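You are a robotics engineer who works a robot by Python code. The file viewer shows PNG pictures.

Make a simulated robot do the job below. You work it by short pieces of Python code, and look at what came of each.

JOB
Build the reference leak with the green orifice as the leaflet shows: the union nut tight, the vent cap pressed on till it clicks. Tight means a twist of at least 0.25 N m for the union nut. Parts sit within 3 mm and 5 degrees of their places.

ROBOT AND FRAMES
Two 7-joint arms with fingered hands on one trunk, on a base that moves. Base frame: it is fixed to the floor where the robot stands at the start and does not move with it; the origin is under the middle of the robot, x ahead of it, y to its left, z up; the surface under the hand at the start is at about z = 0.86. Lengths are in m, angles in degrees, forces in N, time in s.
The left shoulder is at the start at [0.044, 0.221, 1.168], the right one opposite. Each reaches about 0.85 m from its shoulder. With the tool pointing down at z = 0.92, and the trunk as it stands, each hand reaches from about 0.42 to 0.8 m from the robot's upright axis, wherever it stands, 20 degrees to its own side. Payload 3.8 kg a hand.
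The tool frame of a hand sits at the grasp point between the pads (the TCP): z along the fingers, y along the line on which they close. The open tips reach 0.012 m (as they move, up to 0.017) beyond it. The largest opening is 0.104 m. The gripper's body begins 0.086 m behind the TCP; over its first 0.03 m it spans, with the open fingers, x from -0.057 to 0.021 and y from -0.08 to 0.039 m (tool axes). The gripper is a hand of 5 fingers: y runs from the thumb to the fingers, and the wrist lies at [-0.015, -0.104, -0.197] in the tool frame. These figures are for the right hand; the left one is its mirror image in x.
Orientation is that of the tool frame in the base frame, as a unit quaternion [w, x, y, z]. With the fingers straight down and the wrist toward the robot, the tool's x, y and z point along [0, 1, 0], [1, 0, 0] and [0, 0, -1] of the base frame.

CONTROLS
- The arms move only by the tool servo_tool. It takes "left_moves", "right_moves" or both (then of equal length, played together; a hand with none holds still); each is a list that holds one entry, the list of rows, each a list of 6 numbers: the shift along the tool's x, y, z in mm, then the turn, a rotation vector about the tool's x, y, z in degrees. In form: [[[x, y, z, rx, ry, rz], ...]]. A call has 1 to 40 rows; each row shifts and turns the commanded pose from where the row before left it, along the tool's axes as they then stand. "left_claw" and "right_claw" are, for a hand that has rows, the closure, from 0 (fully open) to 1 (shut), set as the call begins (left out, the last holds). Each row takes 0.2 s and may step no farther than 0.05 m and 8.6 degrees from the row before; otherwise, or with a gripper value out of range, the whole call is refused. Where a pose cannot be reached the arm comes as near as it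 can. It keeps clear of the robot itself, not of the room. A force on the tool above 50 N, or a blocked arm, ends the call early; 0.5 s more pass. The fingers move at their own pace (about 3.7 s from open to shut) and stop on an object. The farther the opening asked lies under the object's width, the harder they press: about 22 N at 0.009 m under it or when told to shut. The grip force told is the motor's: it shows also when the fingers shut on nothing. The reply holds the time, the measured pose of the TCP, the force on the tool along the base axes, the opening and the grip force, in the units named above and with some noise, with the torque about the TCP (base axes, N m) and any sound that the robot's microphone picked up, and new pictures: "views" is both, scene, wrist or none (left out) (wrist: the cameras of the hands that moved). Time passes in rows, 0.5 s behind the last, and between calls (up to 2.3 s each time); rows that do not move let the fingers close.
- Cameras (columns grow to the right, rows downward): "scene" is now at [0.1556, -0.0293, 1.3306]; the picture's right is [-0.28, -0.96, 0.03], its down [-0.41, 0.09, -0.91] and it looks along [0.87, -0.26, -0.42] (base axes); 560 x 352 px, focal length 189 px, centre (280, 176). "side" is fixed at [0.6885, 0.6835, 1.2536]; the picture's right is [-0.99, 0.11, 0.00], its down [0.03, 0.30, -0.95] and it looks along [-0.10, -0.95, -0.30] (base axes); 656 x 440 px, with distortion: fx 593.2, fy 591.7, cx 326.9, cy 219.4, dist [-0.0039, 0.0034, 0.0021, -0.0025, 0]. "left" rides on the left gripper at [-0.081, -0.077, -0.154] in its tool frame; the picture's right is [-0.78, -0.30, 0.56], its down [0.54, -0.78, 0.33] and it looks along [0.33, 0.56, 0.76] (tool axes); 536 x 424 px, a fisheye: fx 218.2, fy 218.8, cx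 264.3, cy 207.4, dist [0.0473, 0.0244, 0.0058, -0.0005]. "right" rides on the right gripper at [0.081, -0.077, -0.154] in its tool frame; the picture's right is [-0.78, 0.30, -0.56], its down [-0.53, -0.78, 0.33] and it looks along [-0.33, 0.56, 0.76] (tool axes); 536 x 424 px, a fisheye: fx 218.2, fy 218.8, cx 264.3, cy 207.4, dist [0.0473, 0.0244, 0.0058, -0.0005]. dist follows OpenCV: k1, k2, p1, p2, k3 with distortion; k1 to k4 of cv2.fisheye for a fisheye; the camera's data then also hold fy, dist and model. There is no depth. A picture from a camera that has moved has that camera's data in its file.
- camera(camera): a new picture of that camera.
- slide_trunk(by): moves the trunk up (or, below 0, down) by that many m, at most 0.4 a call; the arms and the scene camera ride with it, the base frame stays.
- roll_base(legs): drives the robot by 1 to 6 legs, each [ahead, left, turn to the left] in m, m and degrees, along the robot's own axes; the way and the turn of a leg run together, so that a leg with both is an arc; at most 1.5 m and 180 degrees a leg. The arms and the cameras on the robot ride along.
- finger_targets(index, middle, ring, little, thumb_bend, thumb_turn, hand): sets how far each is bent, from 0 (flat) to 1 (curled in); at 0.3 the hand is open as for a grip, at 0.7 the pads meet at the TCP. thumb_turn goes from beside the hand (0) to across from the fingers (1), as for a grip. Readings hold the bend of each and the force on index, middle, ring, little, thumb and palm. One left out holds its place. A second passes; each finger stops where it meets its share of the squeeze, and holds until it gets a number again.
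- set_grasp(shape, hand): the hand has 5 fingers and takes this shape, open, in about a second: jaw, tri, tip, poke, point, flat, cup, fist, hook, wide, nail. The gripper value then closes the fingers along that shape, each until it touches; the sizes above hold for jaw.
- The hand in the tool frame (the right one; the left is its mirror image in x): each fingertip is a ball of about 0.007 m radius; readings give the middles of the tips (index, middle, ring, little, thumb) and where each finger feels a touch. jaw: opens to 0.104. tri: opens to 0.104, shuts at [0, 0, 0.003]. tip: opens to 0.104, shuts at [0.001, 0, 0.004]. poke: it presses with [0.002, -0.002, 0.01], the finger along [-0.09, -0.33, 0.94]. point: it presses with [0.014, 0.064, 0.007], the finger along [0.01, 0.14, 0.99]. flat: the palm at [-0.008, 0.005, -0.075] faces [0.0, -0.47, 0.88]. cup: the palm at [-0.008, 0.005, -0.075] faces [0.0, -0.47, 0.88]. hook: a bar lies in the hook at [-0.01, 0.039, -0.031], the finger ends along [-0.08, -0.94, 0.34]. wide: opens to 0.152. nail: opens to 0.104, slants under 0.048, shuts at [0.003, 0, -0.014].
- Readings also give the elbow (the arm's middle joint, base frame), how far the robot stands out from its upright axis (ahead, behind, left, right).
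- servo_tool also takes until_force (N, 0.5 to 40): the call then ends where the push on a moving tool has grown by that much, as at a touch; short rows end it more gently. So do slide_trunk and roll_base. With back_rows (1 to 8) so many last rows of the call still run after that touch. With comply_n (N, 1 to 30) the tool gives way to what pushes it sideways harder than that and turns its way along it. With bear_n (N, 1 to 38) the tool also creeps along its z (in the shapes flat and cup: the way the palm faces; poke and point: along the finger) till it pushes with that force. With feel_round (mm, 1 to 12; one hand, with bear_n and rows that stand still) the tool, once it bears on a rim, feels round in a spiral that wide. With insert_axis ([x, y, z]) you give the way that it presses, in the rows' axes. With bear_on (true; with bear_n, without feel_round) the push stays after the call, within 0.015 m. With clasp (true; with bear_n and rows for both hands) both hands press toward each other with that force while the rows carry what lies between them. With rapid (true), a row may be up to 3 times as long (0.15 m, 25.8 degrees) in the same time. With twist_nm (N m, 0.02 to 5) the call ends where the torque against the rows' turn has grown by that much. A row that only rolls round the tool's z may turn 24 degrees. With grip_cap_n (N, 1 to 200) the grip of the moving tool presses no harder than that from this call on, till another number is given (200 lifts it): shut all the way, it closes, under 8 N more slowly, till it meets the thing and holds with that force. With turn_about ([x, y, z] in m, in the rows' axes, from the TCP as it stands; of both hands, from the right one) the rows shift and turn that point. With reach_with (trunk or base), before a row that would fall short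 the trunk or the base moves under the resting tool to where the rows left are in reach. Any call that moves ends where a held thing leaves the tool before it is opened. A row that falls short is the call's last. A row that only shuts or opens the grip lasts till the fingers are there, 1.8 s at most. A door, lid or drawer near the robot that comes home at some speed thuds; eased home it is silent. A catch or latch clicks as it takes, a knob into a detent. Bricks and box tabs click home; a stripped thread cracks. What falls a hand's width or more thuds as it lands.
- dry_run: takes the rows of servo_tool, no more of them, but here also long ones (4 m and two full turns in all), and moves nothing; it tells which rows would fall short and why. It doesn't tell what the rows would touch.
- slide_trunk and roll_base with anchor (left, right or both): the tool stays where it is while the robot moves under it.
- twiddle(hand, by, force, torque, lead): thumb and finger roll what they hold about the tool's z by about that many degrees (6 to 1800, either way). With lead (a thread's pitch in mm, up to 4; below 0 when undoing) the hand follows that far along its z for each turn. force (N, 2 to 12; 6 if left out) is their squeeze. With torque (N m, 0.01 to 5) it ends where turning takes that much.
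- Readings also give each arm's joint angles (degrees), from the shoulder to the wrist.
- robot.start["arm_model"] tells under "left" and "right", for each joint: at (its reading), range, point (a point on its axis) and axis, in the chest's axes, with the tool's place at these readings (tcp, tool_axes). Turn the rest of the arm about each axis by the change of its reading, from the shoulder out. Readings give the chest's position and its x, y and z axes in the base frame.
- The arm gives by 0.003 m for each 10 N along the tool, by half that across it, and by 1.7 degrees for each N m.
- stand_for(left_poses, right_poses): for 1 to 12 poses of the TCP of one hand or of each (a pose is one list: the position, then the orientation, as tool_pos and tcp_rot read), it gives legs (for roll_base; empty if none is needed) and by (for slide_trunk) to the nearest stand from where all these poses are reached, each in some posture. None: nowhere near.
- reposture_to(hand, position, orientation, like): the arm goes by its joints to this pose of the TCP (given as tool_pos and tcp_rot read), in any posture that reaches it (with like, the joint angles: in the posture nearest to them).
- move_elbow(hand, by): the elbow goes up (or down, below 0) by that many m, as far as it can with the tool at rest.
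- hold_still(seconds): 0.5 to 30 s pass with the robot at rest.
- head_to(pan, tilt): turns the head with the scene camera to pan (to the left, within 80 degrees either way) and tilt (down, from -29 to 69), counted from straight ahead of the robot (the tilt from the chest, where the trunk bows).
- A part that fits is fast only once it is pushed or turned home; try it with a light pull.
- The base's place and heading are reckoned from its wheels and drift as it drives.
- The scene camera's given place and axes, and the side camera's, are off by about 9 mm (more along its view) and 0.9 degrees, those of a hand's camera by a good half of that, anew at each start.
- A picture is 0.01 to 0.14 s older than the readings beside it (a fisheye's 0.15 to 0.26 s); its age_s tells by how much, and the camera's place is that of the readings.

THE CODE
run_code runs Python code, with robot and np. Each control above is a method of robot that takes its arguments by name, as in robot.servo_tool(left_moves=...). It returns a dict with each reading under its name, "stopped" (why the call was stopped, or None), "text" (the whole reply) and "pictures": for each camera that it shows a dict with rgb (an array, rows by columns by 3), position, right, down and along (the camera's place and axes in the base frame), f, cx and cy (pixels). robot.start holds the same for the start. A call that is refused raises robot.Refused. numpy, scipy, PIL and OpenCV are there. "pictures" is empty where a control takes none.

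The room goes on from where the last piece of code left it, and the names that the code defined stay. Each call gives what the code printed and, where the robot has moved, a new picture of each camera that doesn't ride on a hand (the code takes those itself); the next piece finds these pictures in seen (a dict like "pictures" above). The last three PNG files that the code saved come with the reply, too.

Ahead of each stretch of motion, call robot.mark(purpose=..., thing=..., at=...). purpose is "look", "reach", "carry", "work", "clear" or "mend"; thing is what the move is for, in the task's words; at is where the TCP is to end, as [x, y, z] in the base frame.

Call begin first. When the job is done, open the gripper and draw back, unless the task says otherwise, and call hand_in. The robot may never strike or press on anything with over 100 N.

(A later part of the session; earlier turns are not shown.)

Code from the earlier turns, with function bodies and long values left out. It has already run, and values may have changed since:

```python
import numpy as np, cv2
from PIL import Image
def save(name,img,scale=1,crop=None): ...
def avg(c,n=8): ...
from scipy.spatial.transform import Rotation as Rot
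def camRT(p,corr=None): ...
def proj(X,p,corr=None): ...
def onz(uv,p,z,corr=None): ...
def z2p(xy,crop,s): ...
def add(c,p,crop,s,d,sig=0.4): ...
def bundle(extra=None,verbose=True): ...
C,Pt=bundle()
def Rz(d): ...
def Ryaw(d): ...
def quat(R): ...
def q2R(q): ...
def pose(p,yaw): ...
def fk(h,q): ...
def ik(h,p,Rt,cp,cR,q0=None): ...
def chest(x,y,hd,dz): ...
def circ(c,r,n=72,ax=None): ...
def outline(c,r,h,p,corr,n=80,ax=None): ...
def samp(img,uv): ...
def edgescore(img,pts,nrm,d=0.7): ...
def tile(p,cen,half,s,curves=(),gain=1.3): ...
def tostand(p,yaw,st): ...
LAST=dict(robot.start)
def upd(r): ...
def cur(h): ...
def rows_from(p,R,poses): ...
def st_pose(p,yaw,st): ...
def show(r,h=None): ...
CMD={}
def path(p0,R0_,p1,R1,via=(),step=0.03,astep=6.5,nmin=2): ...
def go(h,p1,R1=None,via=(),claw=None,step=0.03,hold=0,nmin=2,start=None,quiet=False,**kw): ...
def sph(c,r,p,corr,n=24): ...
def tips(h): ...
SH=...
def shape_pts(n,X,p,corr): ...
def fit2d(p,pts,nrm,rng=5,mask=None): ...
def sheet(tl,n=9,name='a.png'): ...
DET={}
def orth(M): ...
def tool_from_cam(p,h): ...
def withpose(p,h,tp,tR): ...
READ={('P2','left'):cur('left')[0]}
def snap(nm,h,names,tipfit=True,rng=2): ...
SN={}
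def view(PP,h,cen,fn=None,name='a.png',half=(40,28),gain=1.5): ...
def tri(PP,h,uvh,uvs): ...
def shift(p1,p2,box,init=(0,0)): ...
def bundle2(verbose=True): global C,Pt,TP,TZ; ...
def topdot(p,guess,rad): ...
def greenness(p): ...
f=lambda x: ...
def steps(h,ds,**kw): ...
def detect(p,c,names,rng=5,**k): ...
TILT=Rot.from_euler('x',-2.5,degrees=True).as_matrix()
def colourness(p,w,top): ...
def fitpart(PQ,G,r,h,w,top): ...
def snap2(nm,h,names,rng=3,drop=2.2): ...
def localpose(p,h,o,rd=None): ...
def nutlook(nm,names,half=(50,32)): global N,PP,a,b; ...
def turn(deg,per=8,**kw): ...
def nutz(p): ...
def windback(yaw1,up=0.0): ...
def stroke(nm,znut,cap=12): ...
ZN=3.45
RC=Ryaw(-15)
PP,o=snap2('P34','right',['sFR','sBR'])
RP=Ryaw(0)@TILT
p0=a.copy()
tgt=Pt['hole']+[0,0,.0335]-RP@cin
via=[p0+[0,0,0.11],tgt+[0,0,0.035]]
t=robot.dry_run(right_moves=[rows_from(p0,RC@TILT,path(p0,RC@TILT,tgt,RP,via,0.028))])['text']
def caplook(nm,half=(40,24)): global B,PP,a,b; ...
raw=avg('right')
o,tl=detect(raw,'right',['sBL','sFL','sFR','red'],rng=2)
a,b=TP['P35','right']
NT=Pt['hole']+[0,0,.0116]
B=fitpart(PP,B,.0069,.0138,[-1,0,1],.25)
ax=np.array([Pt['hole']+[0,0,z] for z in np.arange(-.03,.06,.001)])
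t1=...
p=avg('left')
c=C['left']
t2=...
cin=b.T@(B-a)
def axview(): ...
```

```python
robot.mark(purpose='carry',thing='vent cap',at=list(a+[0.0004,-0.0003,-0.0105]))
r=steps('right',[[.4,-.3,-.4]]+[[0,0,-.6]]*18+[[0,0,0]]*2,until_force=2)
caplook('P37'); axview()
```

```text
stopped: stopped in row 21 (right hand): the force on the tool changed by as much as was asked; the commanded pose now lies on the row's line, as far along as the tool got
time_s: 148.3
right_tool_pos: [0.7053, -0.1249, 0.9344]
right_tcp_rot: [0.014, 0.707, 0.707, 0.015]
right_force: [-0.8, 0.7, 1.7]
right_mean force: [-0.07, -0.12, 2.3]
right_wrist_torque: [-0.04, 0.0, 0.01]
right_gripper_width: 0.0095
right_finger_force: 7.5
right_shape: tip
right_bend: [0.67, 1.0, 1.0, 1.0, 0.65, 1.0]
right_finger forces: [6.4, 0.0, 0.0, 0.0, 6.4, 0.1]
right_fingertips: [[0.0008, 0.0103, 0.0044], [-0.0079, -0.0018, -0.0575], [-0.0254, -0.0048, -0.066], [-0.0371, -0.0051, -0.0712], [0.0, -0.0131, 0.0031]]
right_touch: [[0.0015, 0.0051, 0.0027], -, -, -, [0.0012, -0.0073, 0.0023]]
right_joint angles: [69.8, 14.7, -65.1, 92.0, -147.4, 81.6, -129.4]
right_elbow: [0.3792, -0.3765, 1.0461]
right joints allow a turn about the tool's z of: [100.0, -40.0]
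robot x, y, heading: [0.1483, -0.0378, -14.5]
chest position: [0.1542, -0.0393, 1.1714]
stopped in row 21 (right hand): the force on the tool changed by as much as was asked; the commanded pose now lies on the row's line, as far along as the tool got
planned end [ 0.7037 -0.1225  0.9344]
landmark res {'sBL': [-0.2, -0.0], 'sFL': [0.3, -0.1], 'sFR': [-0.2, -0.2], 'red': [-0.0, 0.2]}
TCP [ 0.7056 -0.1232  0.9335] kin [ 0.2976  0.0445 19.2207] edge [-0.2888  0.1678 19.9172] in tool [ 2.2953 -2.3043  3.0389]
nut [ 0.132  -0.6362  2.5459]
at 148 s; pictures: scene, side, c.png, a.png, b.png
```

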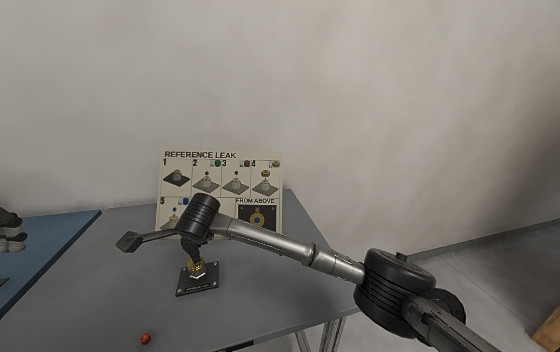

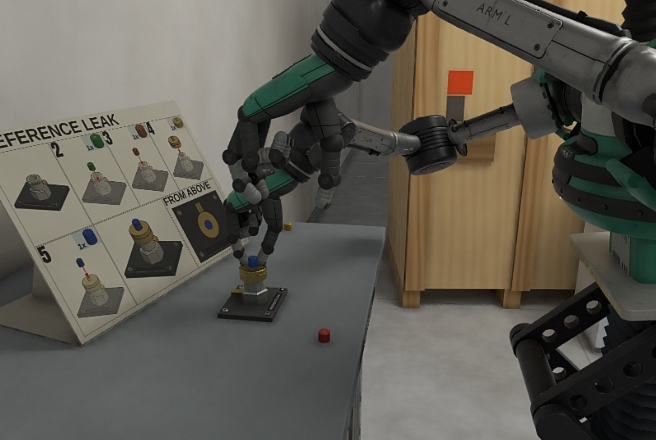

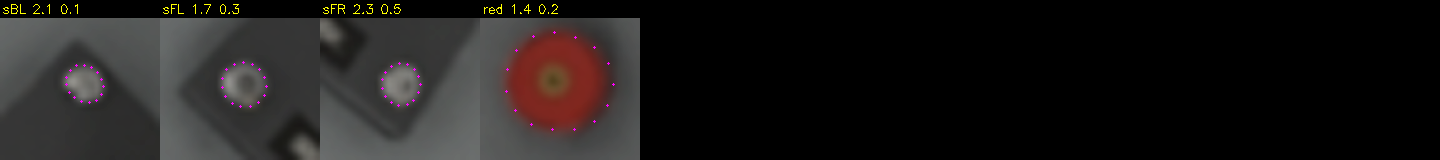

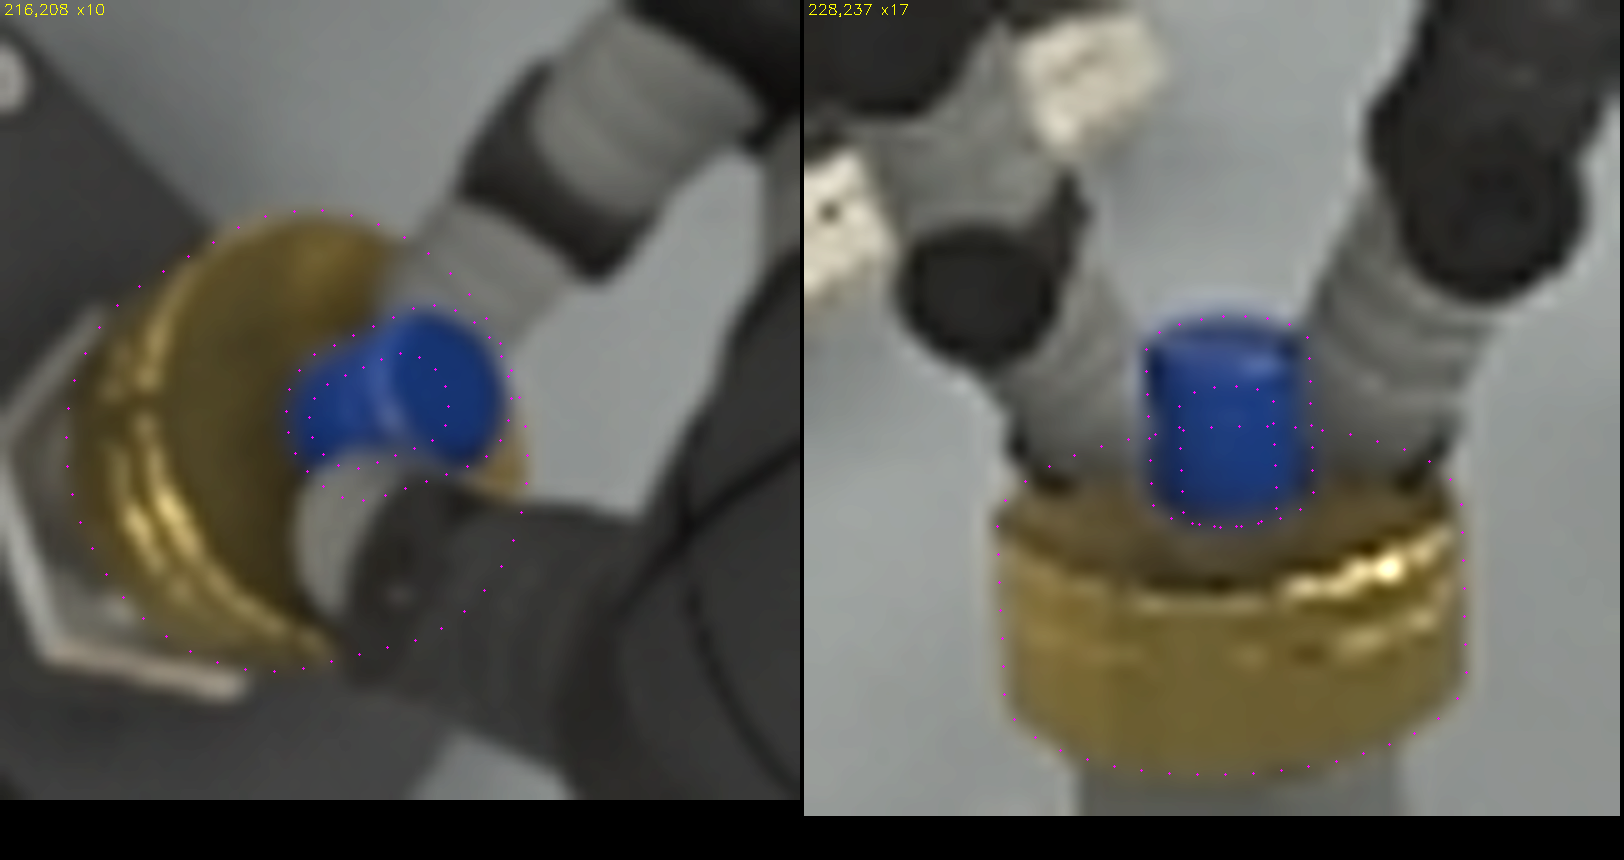

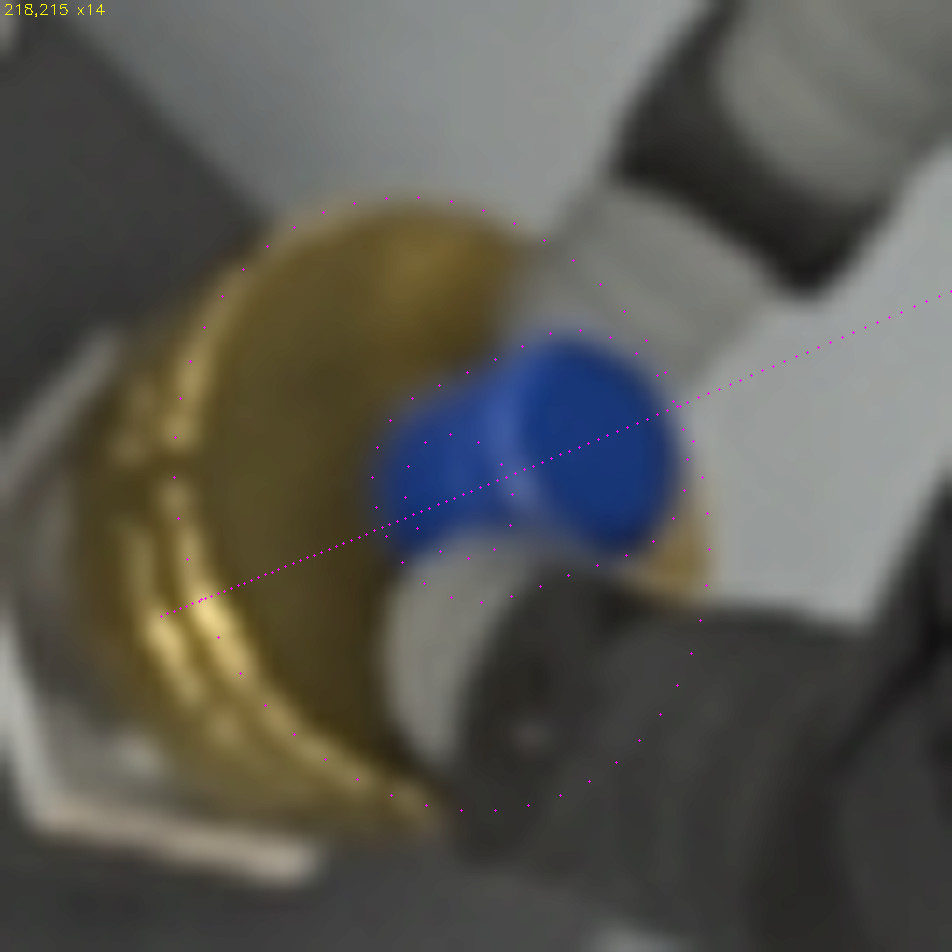

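```python
robot.mark(purpose='work',thing='vent cap',at=list(a+[0,0,-0.002]))
r=steps('right',[[0,0,0]]*2,claw=1.0,grip_cap_n=20)
F=float(np.clip(1.2*r['right_finger_force'],8,16)); print('press',F)
r=steps('right',[[0,0,0]]*8,bear_n=F)
caplook('P38'); print('cap shift',shift(SN['P37']['side'],PP['side'],(249,254,257,261)))
```

```text
stopped: None
time_s: 149.2
right_tool_pos: [0.7054, -0.1251, 0.934]
right_tcp_rot: [0.014, 0.707, 0.707, 0.015]
right_force: [-1.4, -0.7, 0.6]
right_mean force: [-0.32, -0.13, 0.74]
right_wrist_torque: [-0.01, 0.01, 0.02]
right_gripper_width: 0.0088
right_finger_force: 15.9
right_shape: tip
right_bend: [0.68, 1.0, 1.0, 1.0, 0.66, 1.0]
right_finger forces: [13.8, 0.1, 0.0, 0.1, 15.0, 0.1]
right_fingertips: [[0.0028, 0.0088, 0.0038], [-0.0079, -0.0018, -0.0575], [-0.0254, -0.0048, -0.066], [-0.0371, -0.0051, -0.0712], [-0.0003, -0.0123, 0.0022]]
right_touch: [[0.0023, 0.0059, 0.0037], -, -, -, [0.0006, -0.0079, 0.0027]]
right_joint angles: [69.8, 14.7, -65.1, 92.0, -147.4, 81.6, -129.4]
right_elbow: [0.3792, -0.3765, 1.0461]
right joints allow a turn about the tool's z of: [100.0, -40.0]
robot x, y, heading: [0.1483, -0.0378, -14.5]
chest position: [0.1543, -0.0393, 1.1714]
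planned end [ 0.7053 -0.1249  0.9344]
press 16.0
stopped: None
time_s: 150.9
right_tool_pos: [0.7049, -0.1232, 0.934]
right_tcp_rot: [0.014, 0.706, 0.708, 0.018]
right_force: [-3.4, -1.7, 15.2]
right_mean force: [-2.26, -1.15, 13.45]
right_wrist_torque: [0.04, 0.2, 0.02]
right_gripper_width: 0.0078
right_finger_force: 19.9
right_shape: tip
right_bend: [0.68, 1.0, 1.0, 1.0, 0.65, 1.0]
right_finger forces: [19.9, 0.0, 0.0, 0.0, 33.5, 0.1]
right_fingertips: [[0.0019, 0.0096, 0.0042], [-0.0079, -0.0018, -0.0575], [-0.0254, -0.0048, -0.066], [-0.0371, -0.0051, -0.0712], [-0.0015, -0.012, 0.0022]]
right_touch: [[0.0013, 0.0063, 0.0031], -, -, -, [0.0012, -0.0107, 0.0061]]
right_joint angles: [69.7, 14.7, -65.2, 91.7, -147.4, 80.9, -129.4]
right_elbow: [0.3792, -0.3765, 1.0461]
right joints allow a turn about the tool's z of: [100.0, -40.0]
robot x, y, heading: [0.1483, -0.0378, -14.5]
chest position: [0.1536, -0.0388, 1.1715]
planned end [ 0.7053 -0.1249  0.9344]
landmark res {'sBL': [-0.2, 0.0], 'sFL': [0.3, 0.0], 'sFR': [-0.1, -0.3], 'red': [-0.0, 0.1]}
TCP [ 0.7053 -0.1227  0.9324] kin [ 0.0316  0.6281 18.0406] edge [-0.2317  0.7682 19.8107] in tool [ 2.3248 -1.9302  1.9802]
nut [ 0.0561 -0.6756  2.4568]
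cap shift [-0.1072  0.1477  1.0382]
at 151 s; pictures: scene, side, c.png, a.png
```

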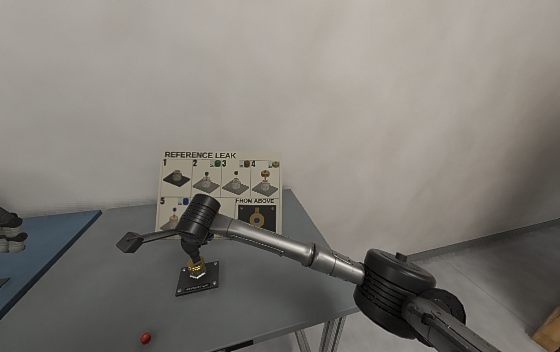

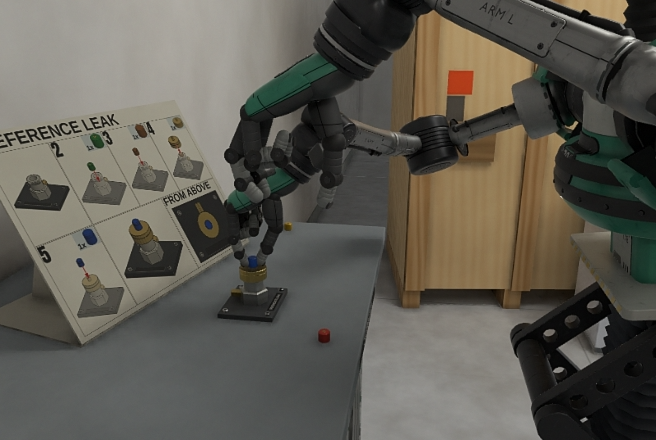

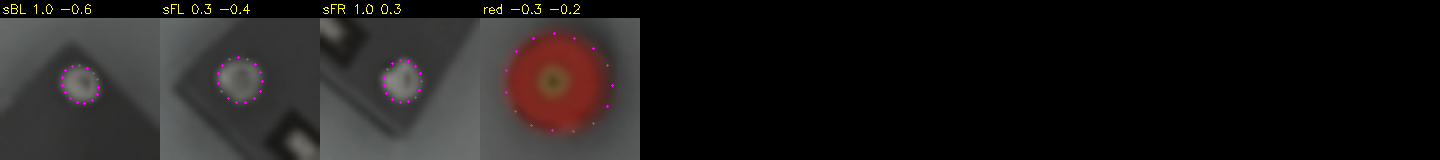

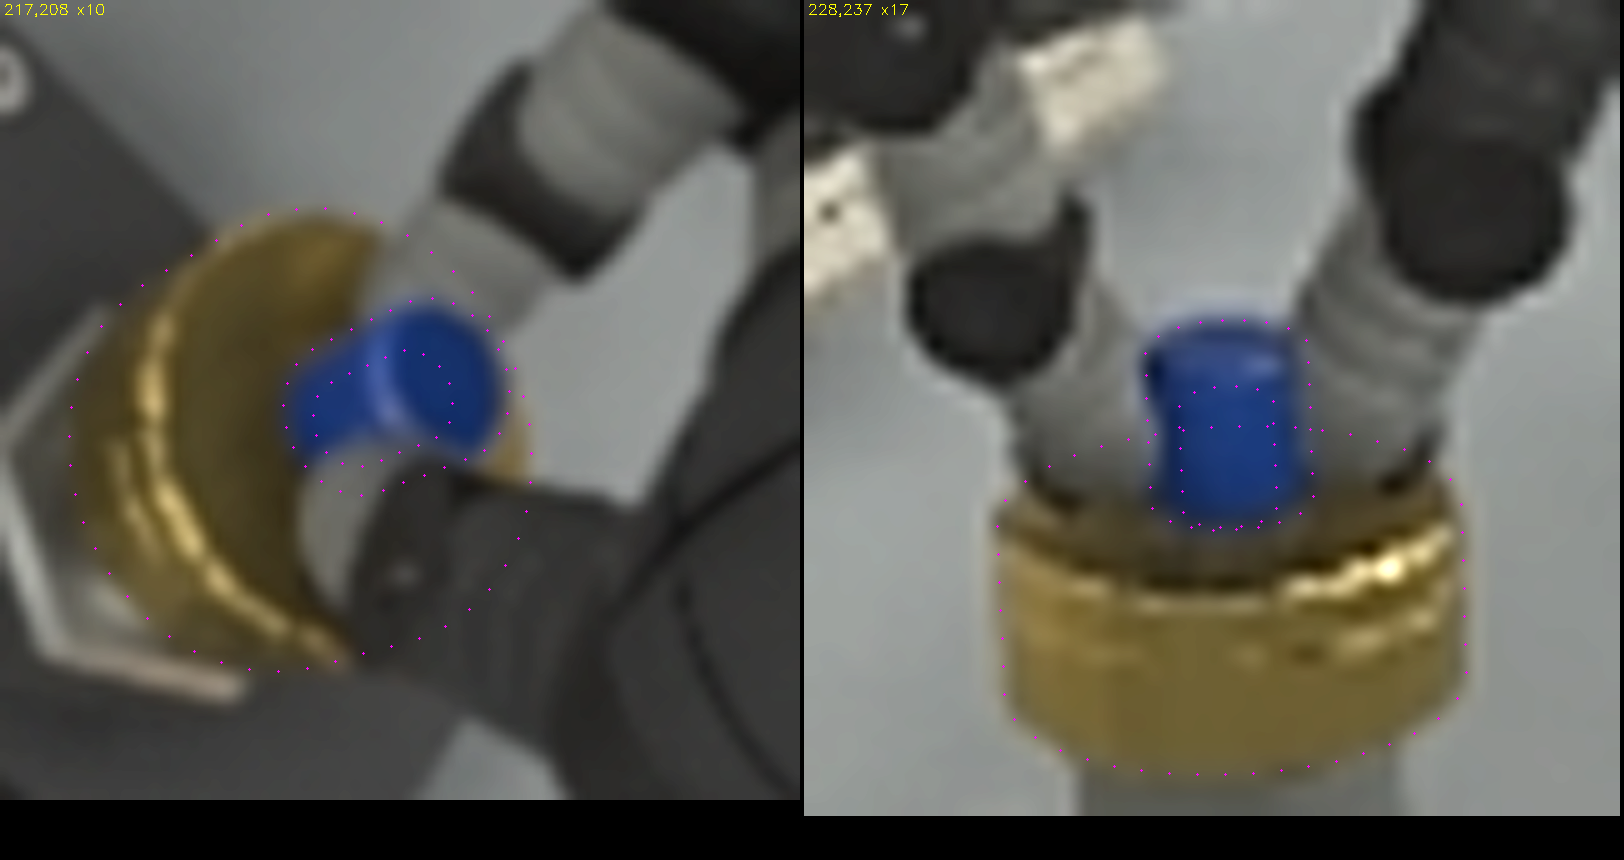

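```python
fd=np.array([-0.09,-0.33,0.94]); fd/=np.linalg.norm(fd)
RK=Ryaw(0)@Rot.align_vectors([[0,0,1]],[fd])[0].as_matrix(); print(RK@fd)
CT=Pt['hole']+[0,0,.0268]; pk=np.array([0.002,-0.002,0.01])
robot.mark(purpose='clear',thing='vent cap',at=list(a+[0,0,.004]))
CMD['right']=(a.copy(),RP)
r=steps('right',[[0,0,2],[0,0,2],[0,0,0]],claw=0.76)
PP,o=snap2('P39','right',['sBL','sFL','sFR','red']); a,b=localpose(PP['right'],'right',o,cur('right')[0]); print(a)
assert LAST['right_gripper_width']>0.018
CMD['right']=(a.copy(),b); tgt=CT+[0,0,.016]-RK@pk
robot.mark(purpose='reach',thing='vent cap',at=list(CT-RK@pk))
r=go('right',tgt,RK,via=[a+[0,0,.02]],step=0.012,quiet=True) if False else None
ps=[(a+[0,0,.008],b),(a+[0,0,.018],b)]+path(a+[0,0,.018],b,tgt,RK,via=[a+[0,0,.03]],step=.012)
r=robot.servo_tool(right_moves=[rows_from(a,b,ps)]); upd(r); CMD['right']=(tgt,RK); print(r['stopped'])
r=robot.set_grasp(shape='poke',hand='right'); show(r,'right')
PP,o=snap2('P40','right',['sBL','sFL','sFR','red']); a,b=localpose(PP['right'],'right',o,cur('right')[0]); PP['right']=withpose(PP['right'],'right',a,b)
ft=np.array(LAST['right_fingertips']); B=fitpart(PP,Pt['hole']+[0,0,.0199],.0069,.0138,[-1,0,1],.25); print(a,'cap',(B-Pt['hole'])*1000,'tip',(a+b@ft[0]-Pt['hole'])*1000)
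view(PP,'right',CT+[0,0,.005],lambda p,c:[sph(a+b@ft[0],.0066,p,c),outline(B,.0069,.0138,p,c,30)[0],proj(ax[40::2],p,c)],half=(50,32),gain=1.7)
```

```text
[ 0. -0. -1.]
stopped: None
time_s: 152.0
right_tool_pos: [0.7065, -0.1235, 0.9324]
right_tcp_rot: [0.014, 0.707, 0.707, 0.018]
right_force: [3.1, -0.6, 9.8]
right_wrist_torque: [0.04, 0.15, 0.0]
right_gripper_width: 0.0267
right_finger_force: 0.0
right_shape: tip
right_bend: [0.6, 0.98, 0.99, 1.0, 0.6, 1.0]
right_finger forces: [0.0, 0.1, 0.1, 0.0, 9.5, 0.0]
right_fingertips: [[0.0011, 0.0184, 0.0034], [-0.0073, -0.0032, -0.0548], [-0.0256, -0.0068, -0.061], [-0.0377, -0.007, -0.0682], [0.0001, -0.015, 0.0008]]
right_touch: [-, -, -, -, [0.0026, -0.0171, 0.0102]]
right_joint angles: [69.8, 14.9, -65.4, 91.9, -147.4, 80.9, -129.2]
right_elbow: [0.3792, -0.378, 1.0445]
right joints allow a turn about the tool's z of: [100.0, -40.0]
robot x, y, heading: [0.1483, -0.0378, -14.5]
chest position: [0.1537, -0.0394, 1.1723]
planned end [ 0.7053 -0.1227  0.9364]
landmark res {'sBL': [-0.2, 0.0], 'sFL': [0.2, 0.1], 'sFR': [-0.1, -0.1], 'red': [-0.1, 0.1]}
[ 0.7057 -0.1227  0.9322]
None
stopped: None
time_s: 155.2
right_tool_pos: [0.7022, -0.1255, 0.9591]
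right_tcp_rot: [0.088, 0.696, 0.697, 0.149]
right_force: [-0.1, -1.1, -0.8]
right_wrist_torque: [0.01, 0.03, 0.0]
right_gripper_width: 0.0
right_finger_force: 0.0
right_shape: poke
right_bend: [0.73, 0.91, 0.91, 0.91, 1.0, 0.85]
right_finger forces: [0.1, 0.0, 0.0, 0.0, 0.0, 0.1]
right_fingertips: [[0.0038, -0.0066, 0.0012], [-0.0085, -0.0042, -0.0447], [-0.0256, -0.0067, -0.0493], [-0.0373, -0.0091, -0.0545], [0.0161, 0.0042, -0.0365]]
right_joint angles: [64.9, 23.5, -66.3, 106.5, -161.6, 72.0, -118.9]
right_elbow: [0.3492, -0.4126, 1.0281]
robot x, y, heading: [0.1483, -0.0378, -14.5]
chest position: [0.1542, -0.0395, 1.1723]
landmark res {'sBL': [-0.1, 0.0], 'sFL': [0.2, 0.1], 'sFR': [-0.2, -0.3], 'red': [-0.0, 0.1]}
[ 0.7023 -0.125   0.9581] cap [ 0.1803  0.1296 19.9309] tip [-7.251   0.1025 44.6194]
at 155 s; pictures: scene, side, c.png, a.png
```

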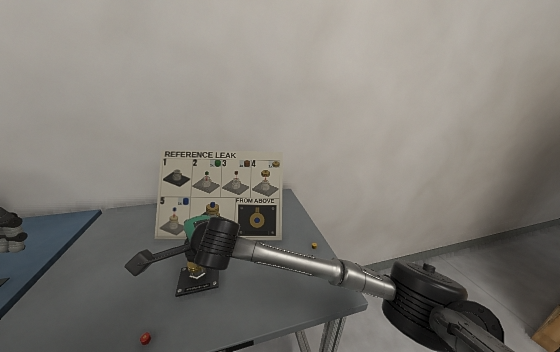

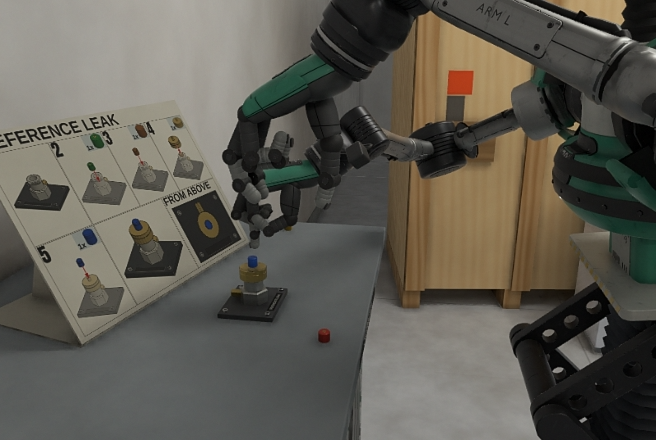

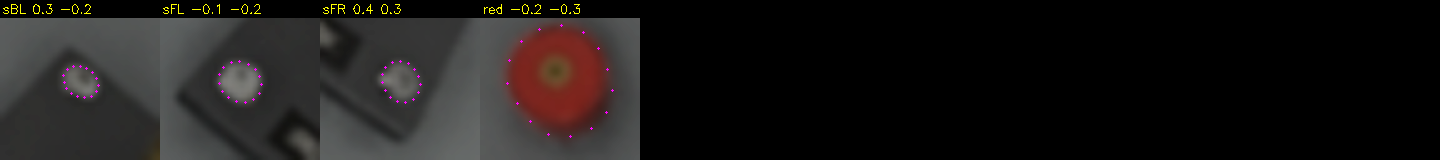

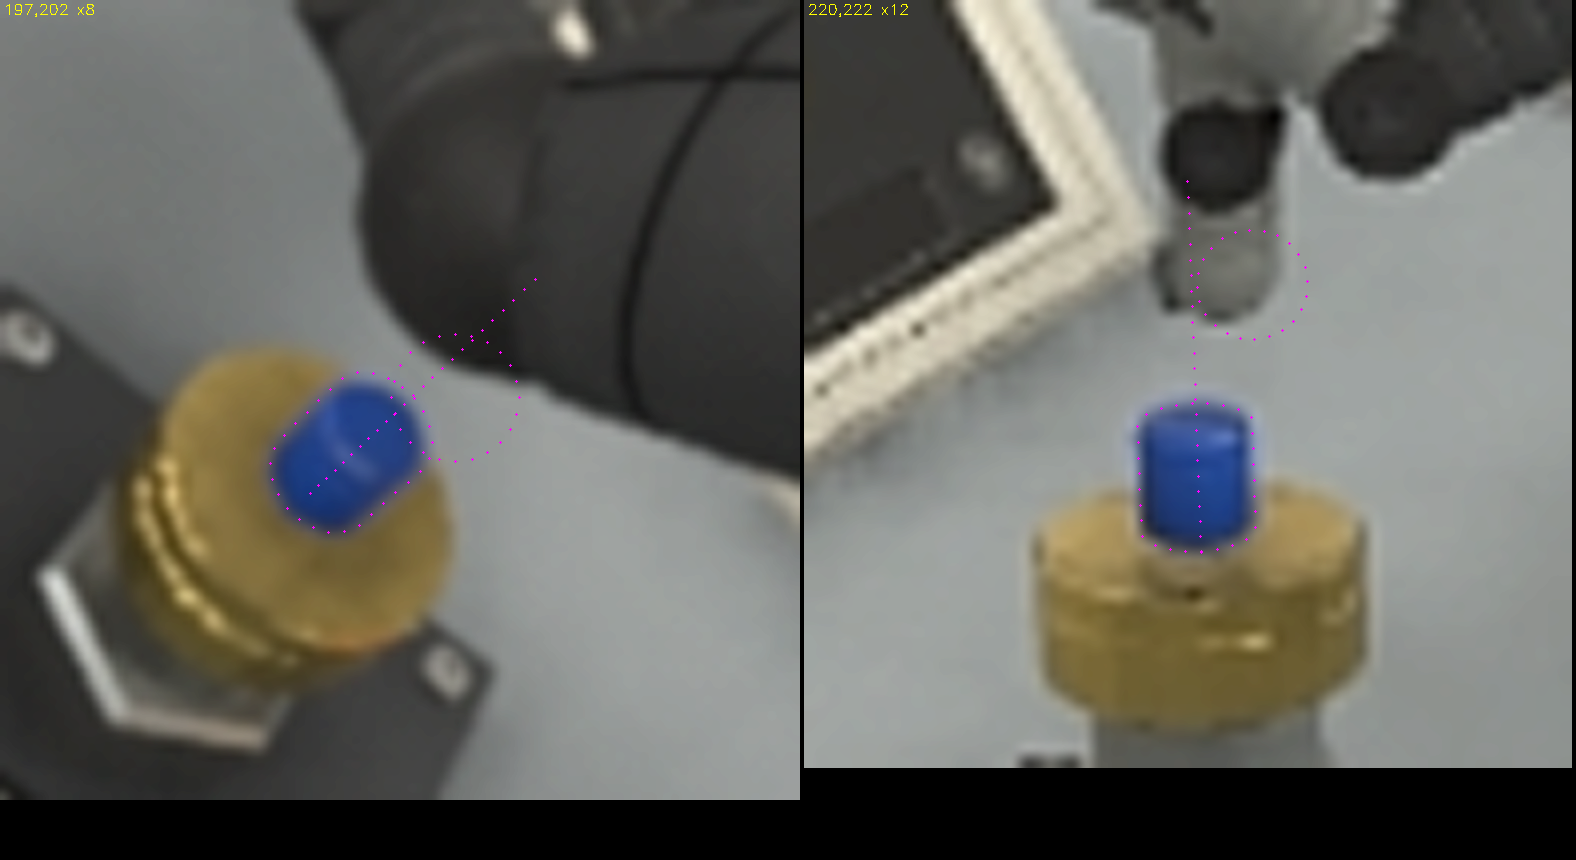

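```python
r=robot.hold_still(seconds=0.5); show(r,'right')
def pokelook(nm):
    global PP,a,b,ft,B,tp_
    PP,o=snap2(nm,'right',['sBL','sFL','sFR','red']); a,b=localpose(PP['right'],'right',o,cur('right')[0]); PP['right']=withpose(PP['right'],'right',a,b)
    ft=np.array(LAST['right_fingertips']); tp_=a+b@ft[0]; B=fitpart(PP,Pt['hole']+[0,0,.0194],.0069,.0138,[-1,0,1],.25); print(a,'cap',(B-Pt['hole'])*1000,'tip',(tp_-Pt['hole'])*1000)
    fn=lambda p,c:[sph(tp_,.0066,p,c),outline(B,.0069,.0138,p,c,30)[0],proj(ax[40::2],p,c)]
    view(PP,'right',CT+[0,0,.005],fn,half=(50,32),gain=1.7)
    Pr={c:avg(c) for c in ['left','scene']}
    Image.fromarray(np.hstack([tile(Pr[c],proj(CT,Pr[c],C[c])[0],22,15,fn(Pr[c],C[c]),gain=1.7) for c in Pr])).save('b.png')
pokelook('P41')
```

```text
stopped: None
time_s: 155.7
right_tool_pos: [0.7024, -0.1255, 0.959]
right_tcp_rot: [0.087, 0.696, 0.697, 0.148]
right_force: [-0.2, -0.5, -0.2]
right_mean force: [-0.24, -0.02, -0.16]
right_wrist_torque: [0.02, -0.02, 0.01]
right_gripper_width: 0.0
right_finger_force: 0.1
right_shape: poke
right_bend: [0.73, 0.93, 0.95, 0.96, 1.0, 0.87]
right_finger forces: [0.1, 0.0, 0.0, 0.0, 0.2, 0.0]
right_fingertips: [[0.0036, -0.0096, -0.0005], [-0.009, -0.0046, -0.0473], [-0.025, -0.0065, -0.0552], [-0.038, -0.0094, -0.0614], [0.0154, 0.0026, -0.0349]]
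right_joint angles: [64.9, 23.5, -66.3, 106.5, -161.5, 71.9, -119.0]
right_elbow: [0.3492, -0.4126, 1.0281]
robot x, y, heading: [0.1483, -0.0378, -14.5]
chest position: [0.1552, -0.0408, 1.1718]
landmark res {'sBL': [-0.4, 0.1], 'sFL': [0.3, 0.1], 'sFR': [-0.0, -0.3], 'red': [-0.1, 0.0]}
[ 0.7024 -0.1251  0.9584] cap [ 0.3372 -0.0728 20.1849] tip [-10.5377  -0.3548  45.58  ]
at 156 s; pictures: scene, side, c.png, a.png, b.png
```

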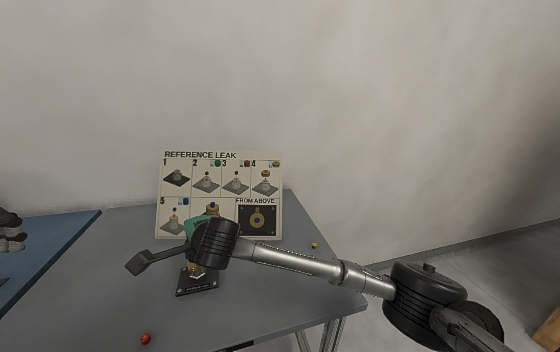

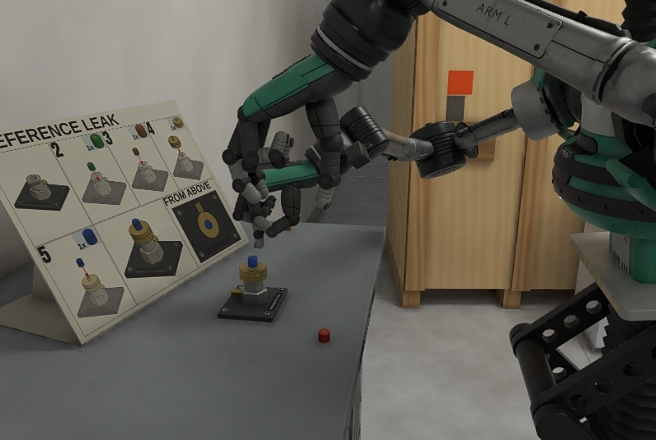

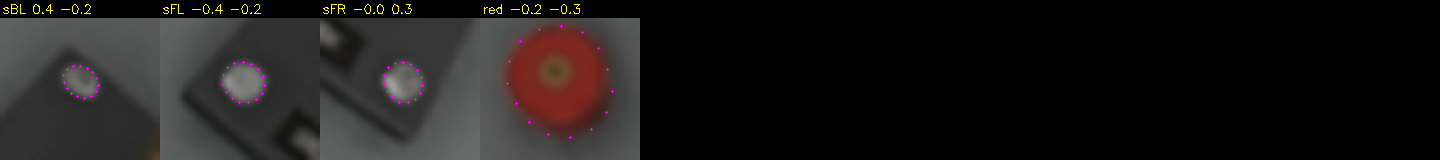

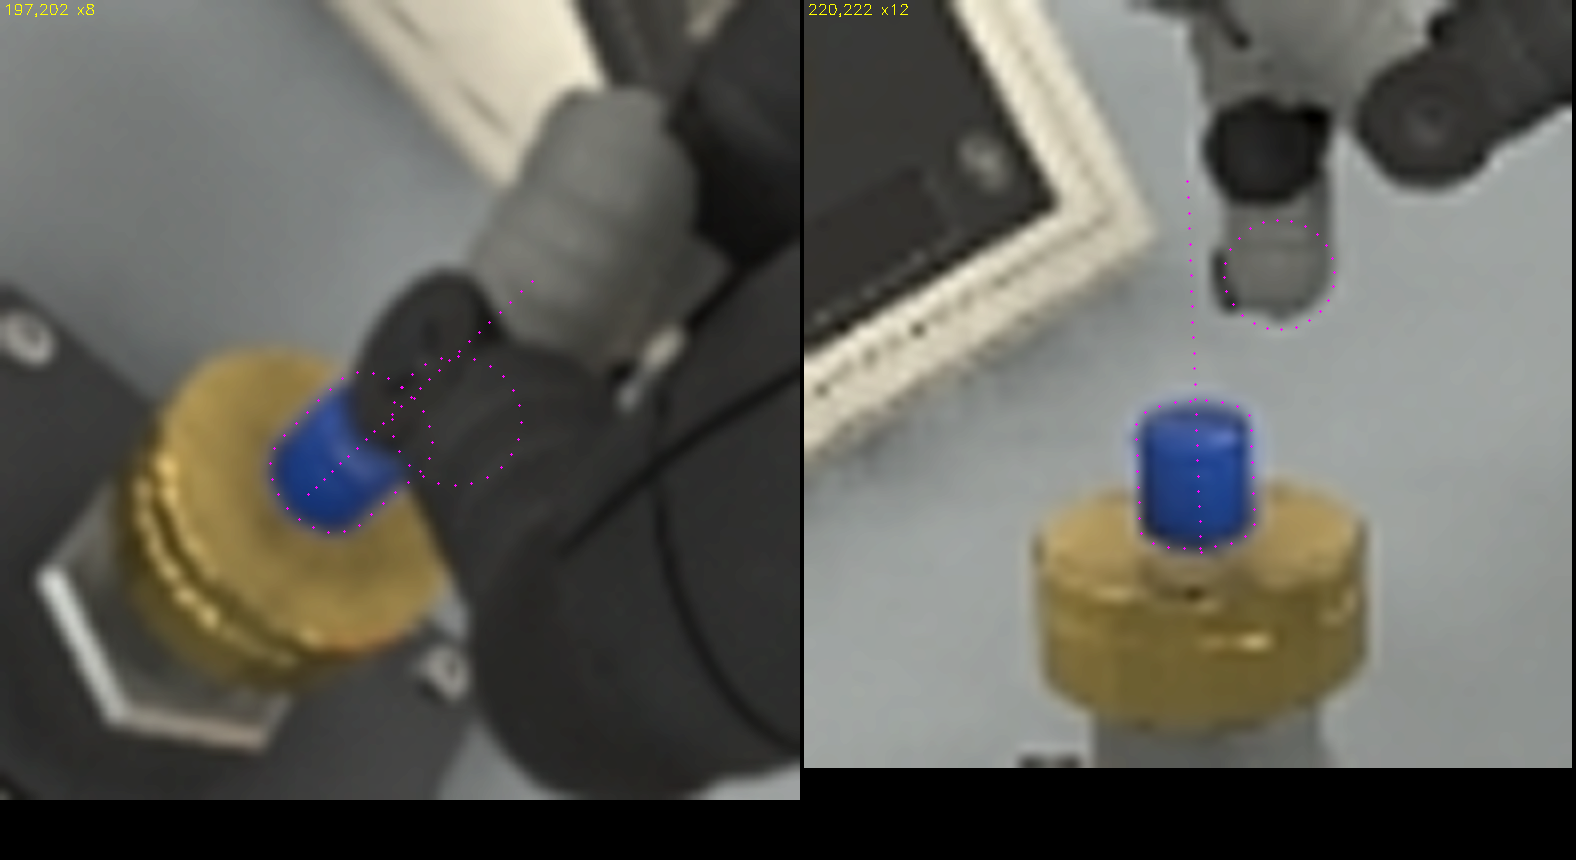

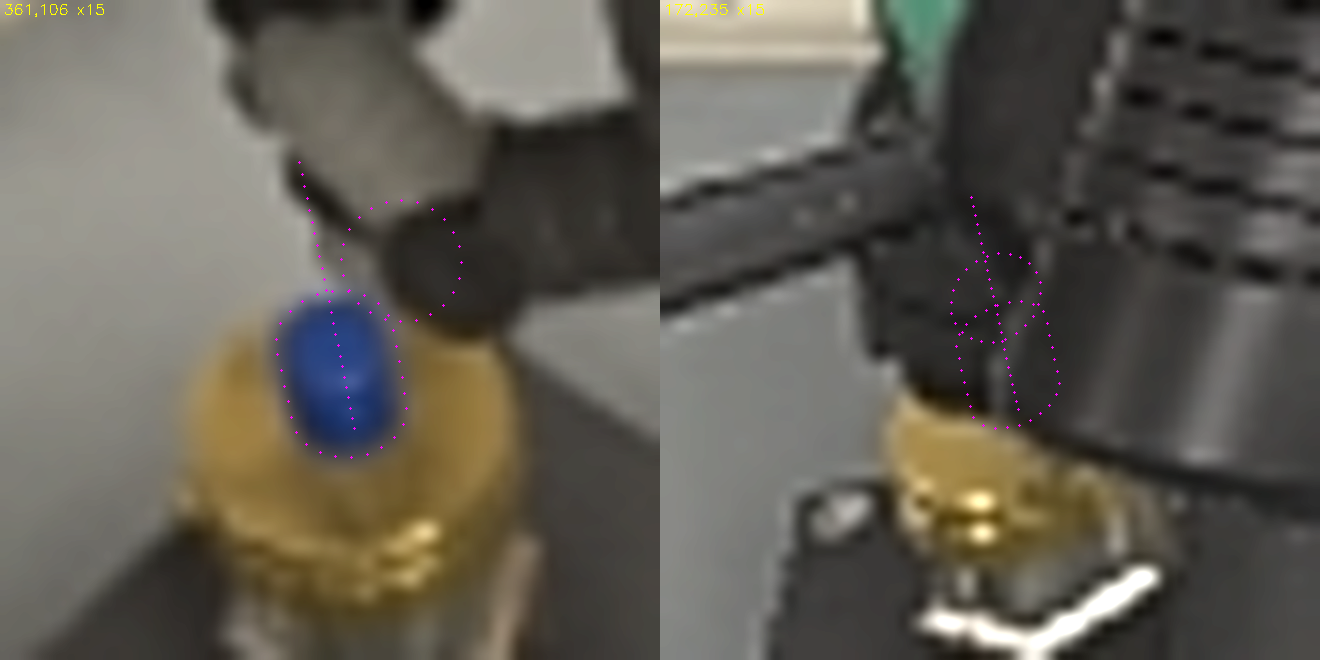

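```python
CMD['right']=(a.copy(),RK)
robot.mark(purpose='reach',thing='vent cap',at=list(a+[0.0088,0.0003,-0.0135]))
r=steps('right',[[3,.1,-2],[3,.1,-2.5],[2,.1,-2.5],[.7,0,-2]]+[[0,0,-.9]]*10,until_force=2)
pokelook('P42')
```

```text
stopped: stopped in row 14 (right hand): the force on the tool changed by as much as was asked; the commanded pose now lies on the row's line, as far along as the tool got
time_s: 159.2
right_tool_pos: [0.7125, -0.1244, 0.9429]
right_tcp_rot: [0.087, 0.696, 0.697, 0.148]
right_force: [0.9, -0.3, 0.6]
right_wrist_torque: [0.02, -0.02, -0.02]
right_gripper_width: 0.0
right_finger_force: 0.1
right_shape: poke
right_bend: [0.7, 0.93, 0.95, 0.96, 1.0, 1.0]
right_finger forces: [1.2, 0.0, 0.1, 0.0, 0.0, 0.1]
right_fingertips: [[0.0023, 0.0021, 0.0029], [-0.009, -0.0046, -0.0473], [-0.025, -0.0065, -0.0552], [-0.038, -0.0094, -0.0614], [0.006, -0.0028, -0.0417]]
right_touch: [[0.0018, -0.0043, 0.0055], -, -, -, -]
right_joint angles: [63.6, 22.3, -66.5, 103.4, -163.1, 69.4, -119.5]
right_elbow: [0.3481, -0.4054, 1.0236]
right joints allow a turn about the tool's z of: [180.0, -40.0]
robot x, y, heading: [0.1483, -0.0378, -14.5]
chest position: [0.1553, -0.0408, 1.1718]
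stopped in row 14 (right hand): the force on the tool changed by as much as was asked; the commanded pose now lies on the row's line, as far along as the tool got
planned end [ 0.7111 -0.1248  0.9404]
landmark res {'sBL': [-0.1, -0.1], 'sFL': [0.5, 0.3], 'sFR': [-0.2, -0.3], 'red': [0.0, 0.0]}
[ 0.7129 -0.1246  0.9423] cap [-0.4077 -0.0537 20.0021] tip [12.0845 -0.9523 29.9686]
at 159 s; pictures: scene, side, c.png, a.png, b.png
```

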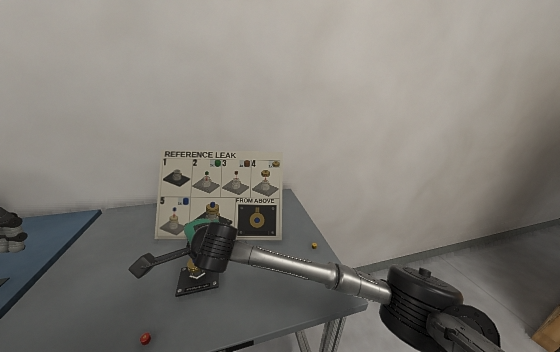

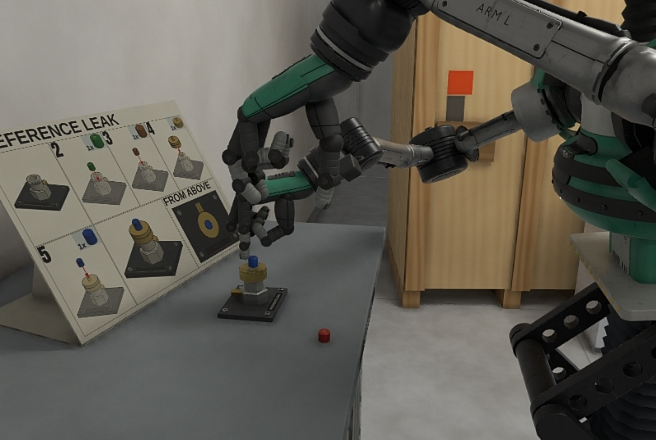

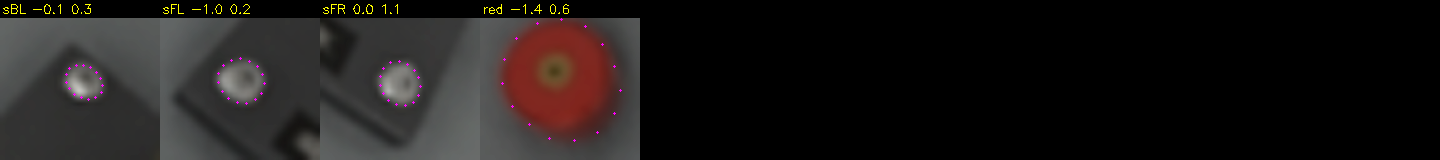

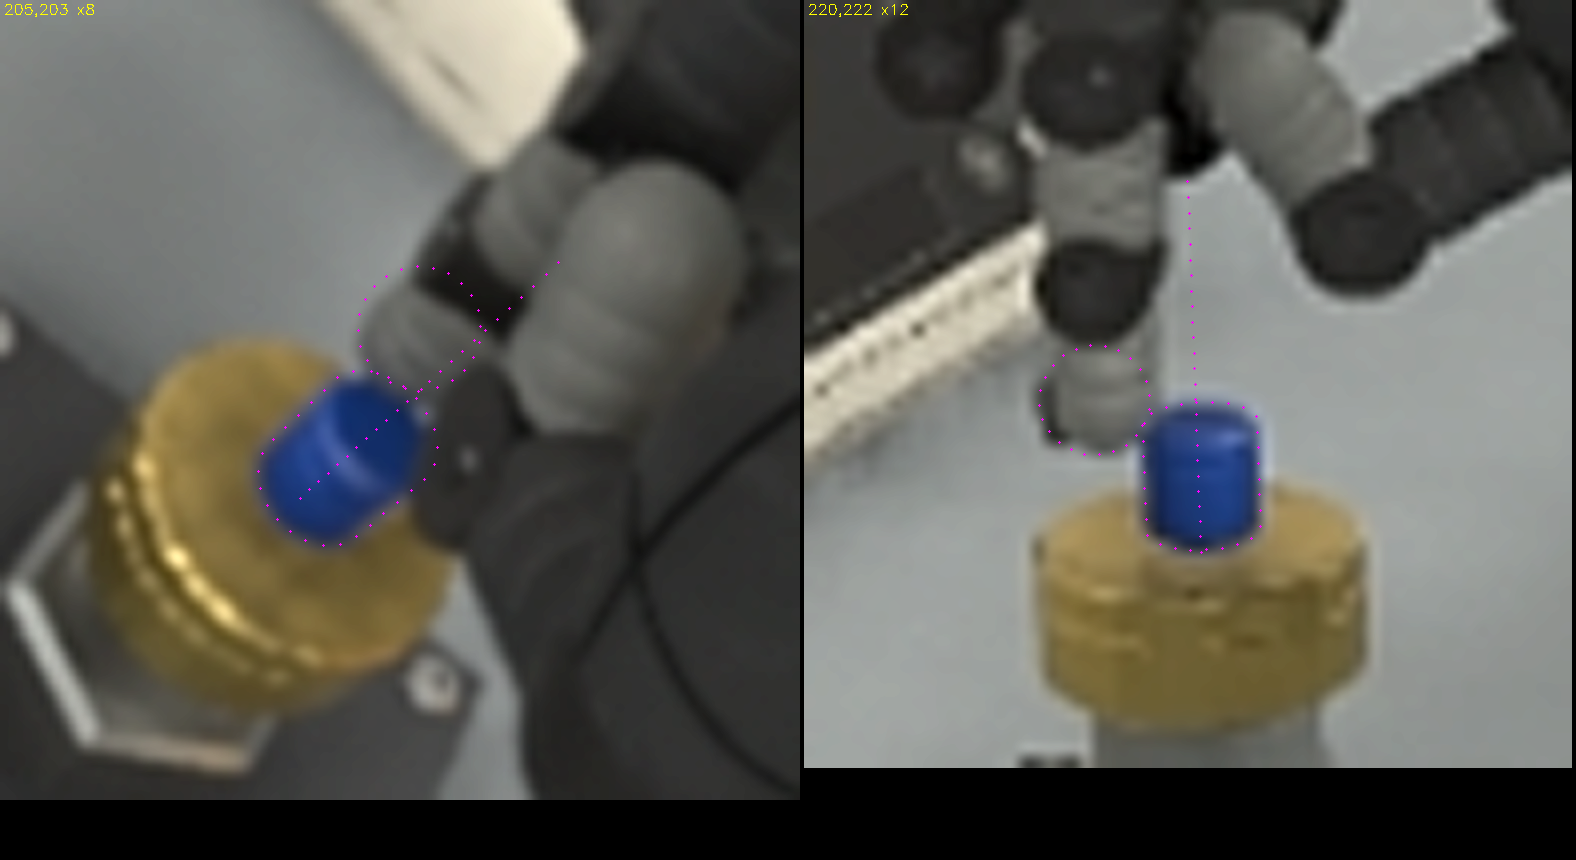

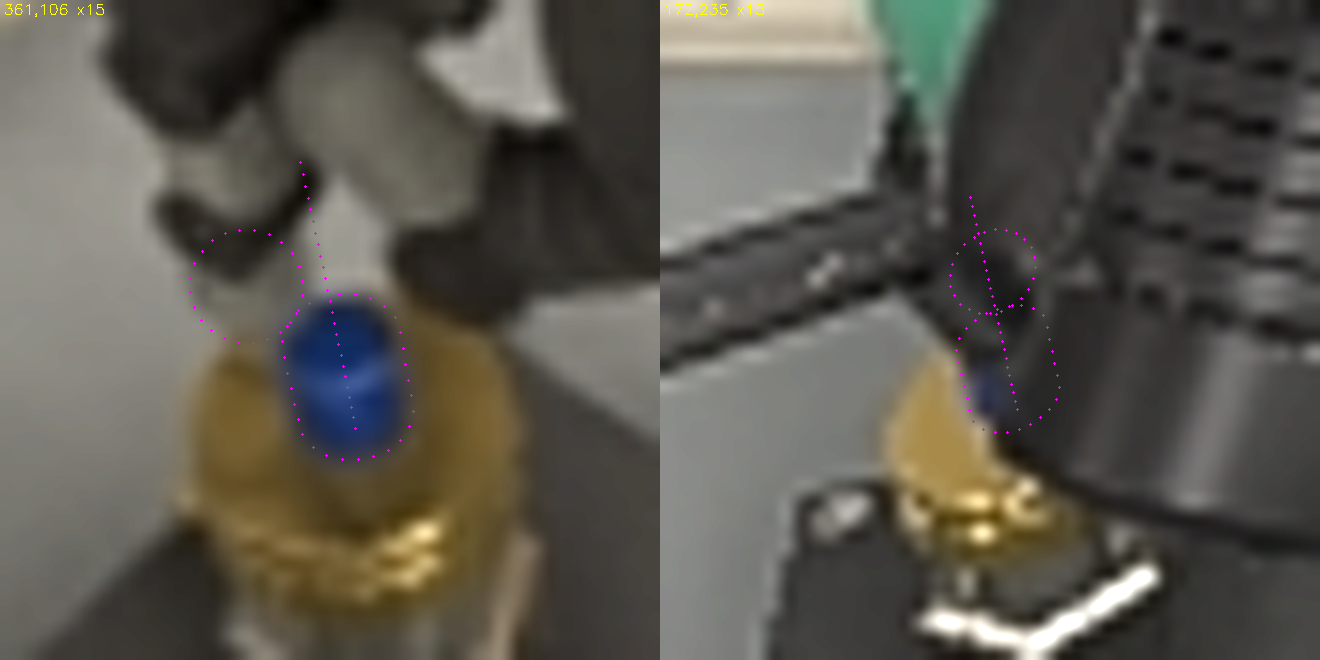

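```python
CMD['right']=(a.copy(),RK)
robot.mark(purpose='mend',thing='vent cap',at=list(a+[-0.012,0.0005,0.003]))
r=steps('right',[[0,0,3.5],[-2,.1,2.7],[-4,.2,1],[-4,.2,0],[-1.8,0,-.5],[0,0,0]])
pokelook('P43')
```

```text
stopped: None
time_s: 160.8
right_tool_pos: [0.6999, -0.1237, 0.9497]
right_tcp_rot: [0.088, 0.696, 0.697, 0.149]
right_force: [-0.3, -0.2, -0.2]
right_wrist_torque: [0.0, -0.01, 0.02]
right_gripper_width: 0.0
right_finger_force: 0.1
right_shape: poke
right_bend: [0.71, 0.93, 0.95, 0.96, 1.0, 1.0]
right_finger forces: [0.0, 0.0, 0.1, 0.0, 0.0, 0.0]
right_fingertips: [[0.0033, -0.0014, 0.0017], [-0.009, -0.0046, -0.0473], [-0.025, -0.0065, -0.0552], [-0.038, -0.0094, -0.0614], [0.006, -0.0028, -0.0417]]
right_joint angles: [63.5, 23.4, -66.5, 106.6, -163.1, 71.4, -118.7]
right_elbow: [0.348, -0.4125, 1.0241]
right joints allow a turn about the tool's z of: [330.0, -40.0]
robot x, y, heading: [0.1483, -0.0378, -14.5]
chest position: [0.1552, -0.0407, 1.1718]
planned end [ 0.7011 -0.1241  0.949 ]
landmark res {'sBL': [-0.0, 0.0], 'sFL': [0.2, 0.2], 'sFR': [-0.2, -0.3], 'red': [-0.0, 0.0]}
[ 0.7005 -0.1237  0.9488] cap [ 0.3363 -0.3814 20.2044] tip [-3.9632  0.8245 36.5437]
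at 161 s; pictures: scene, side, c.png, a.png, b.png
```

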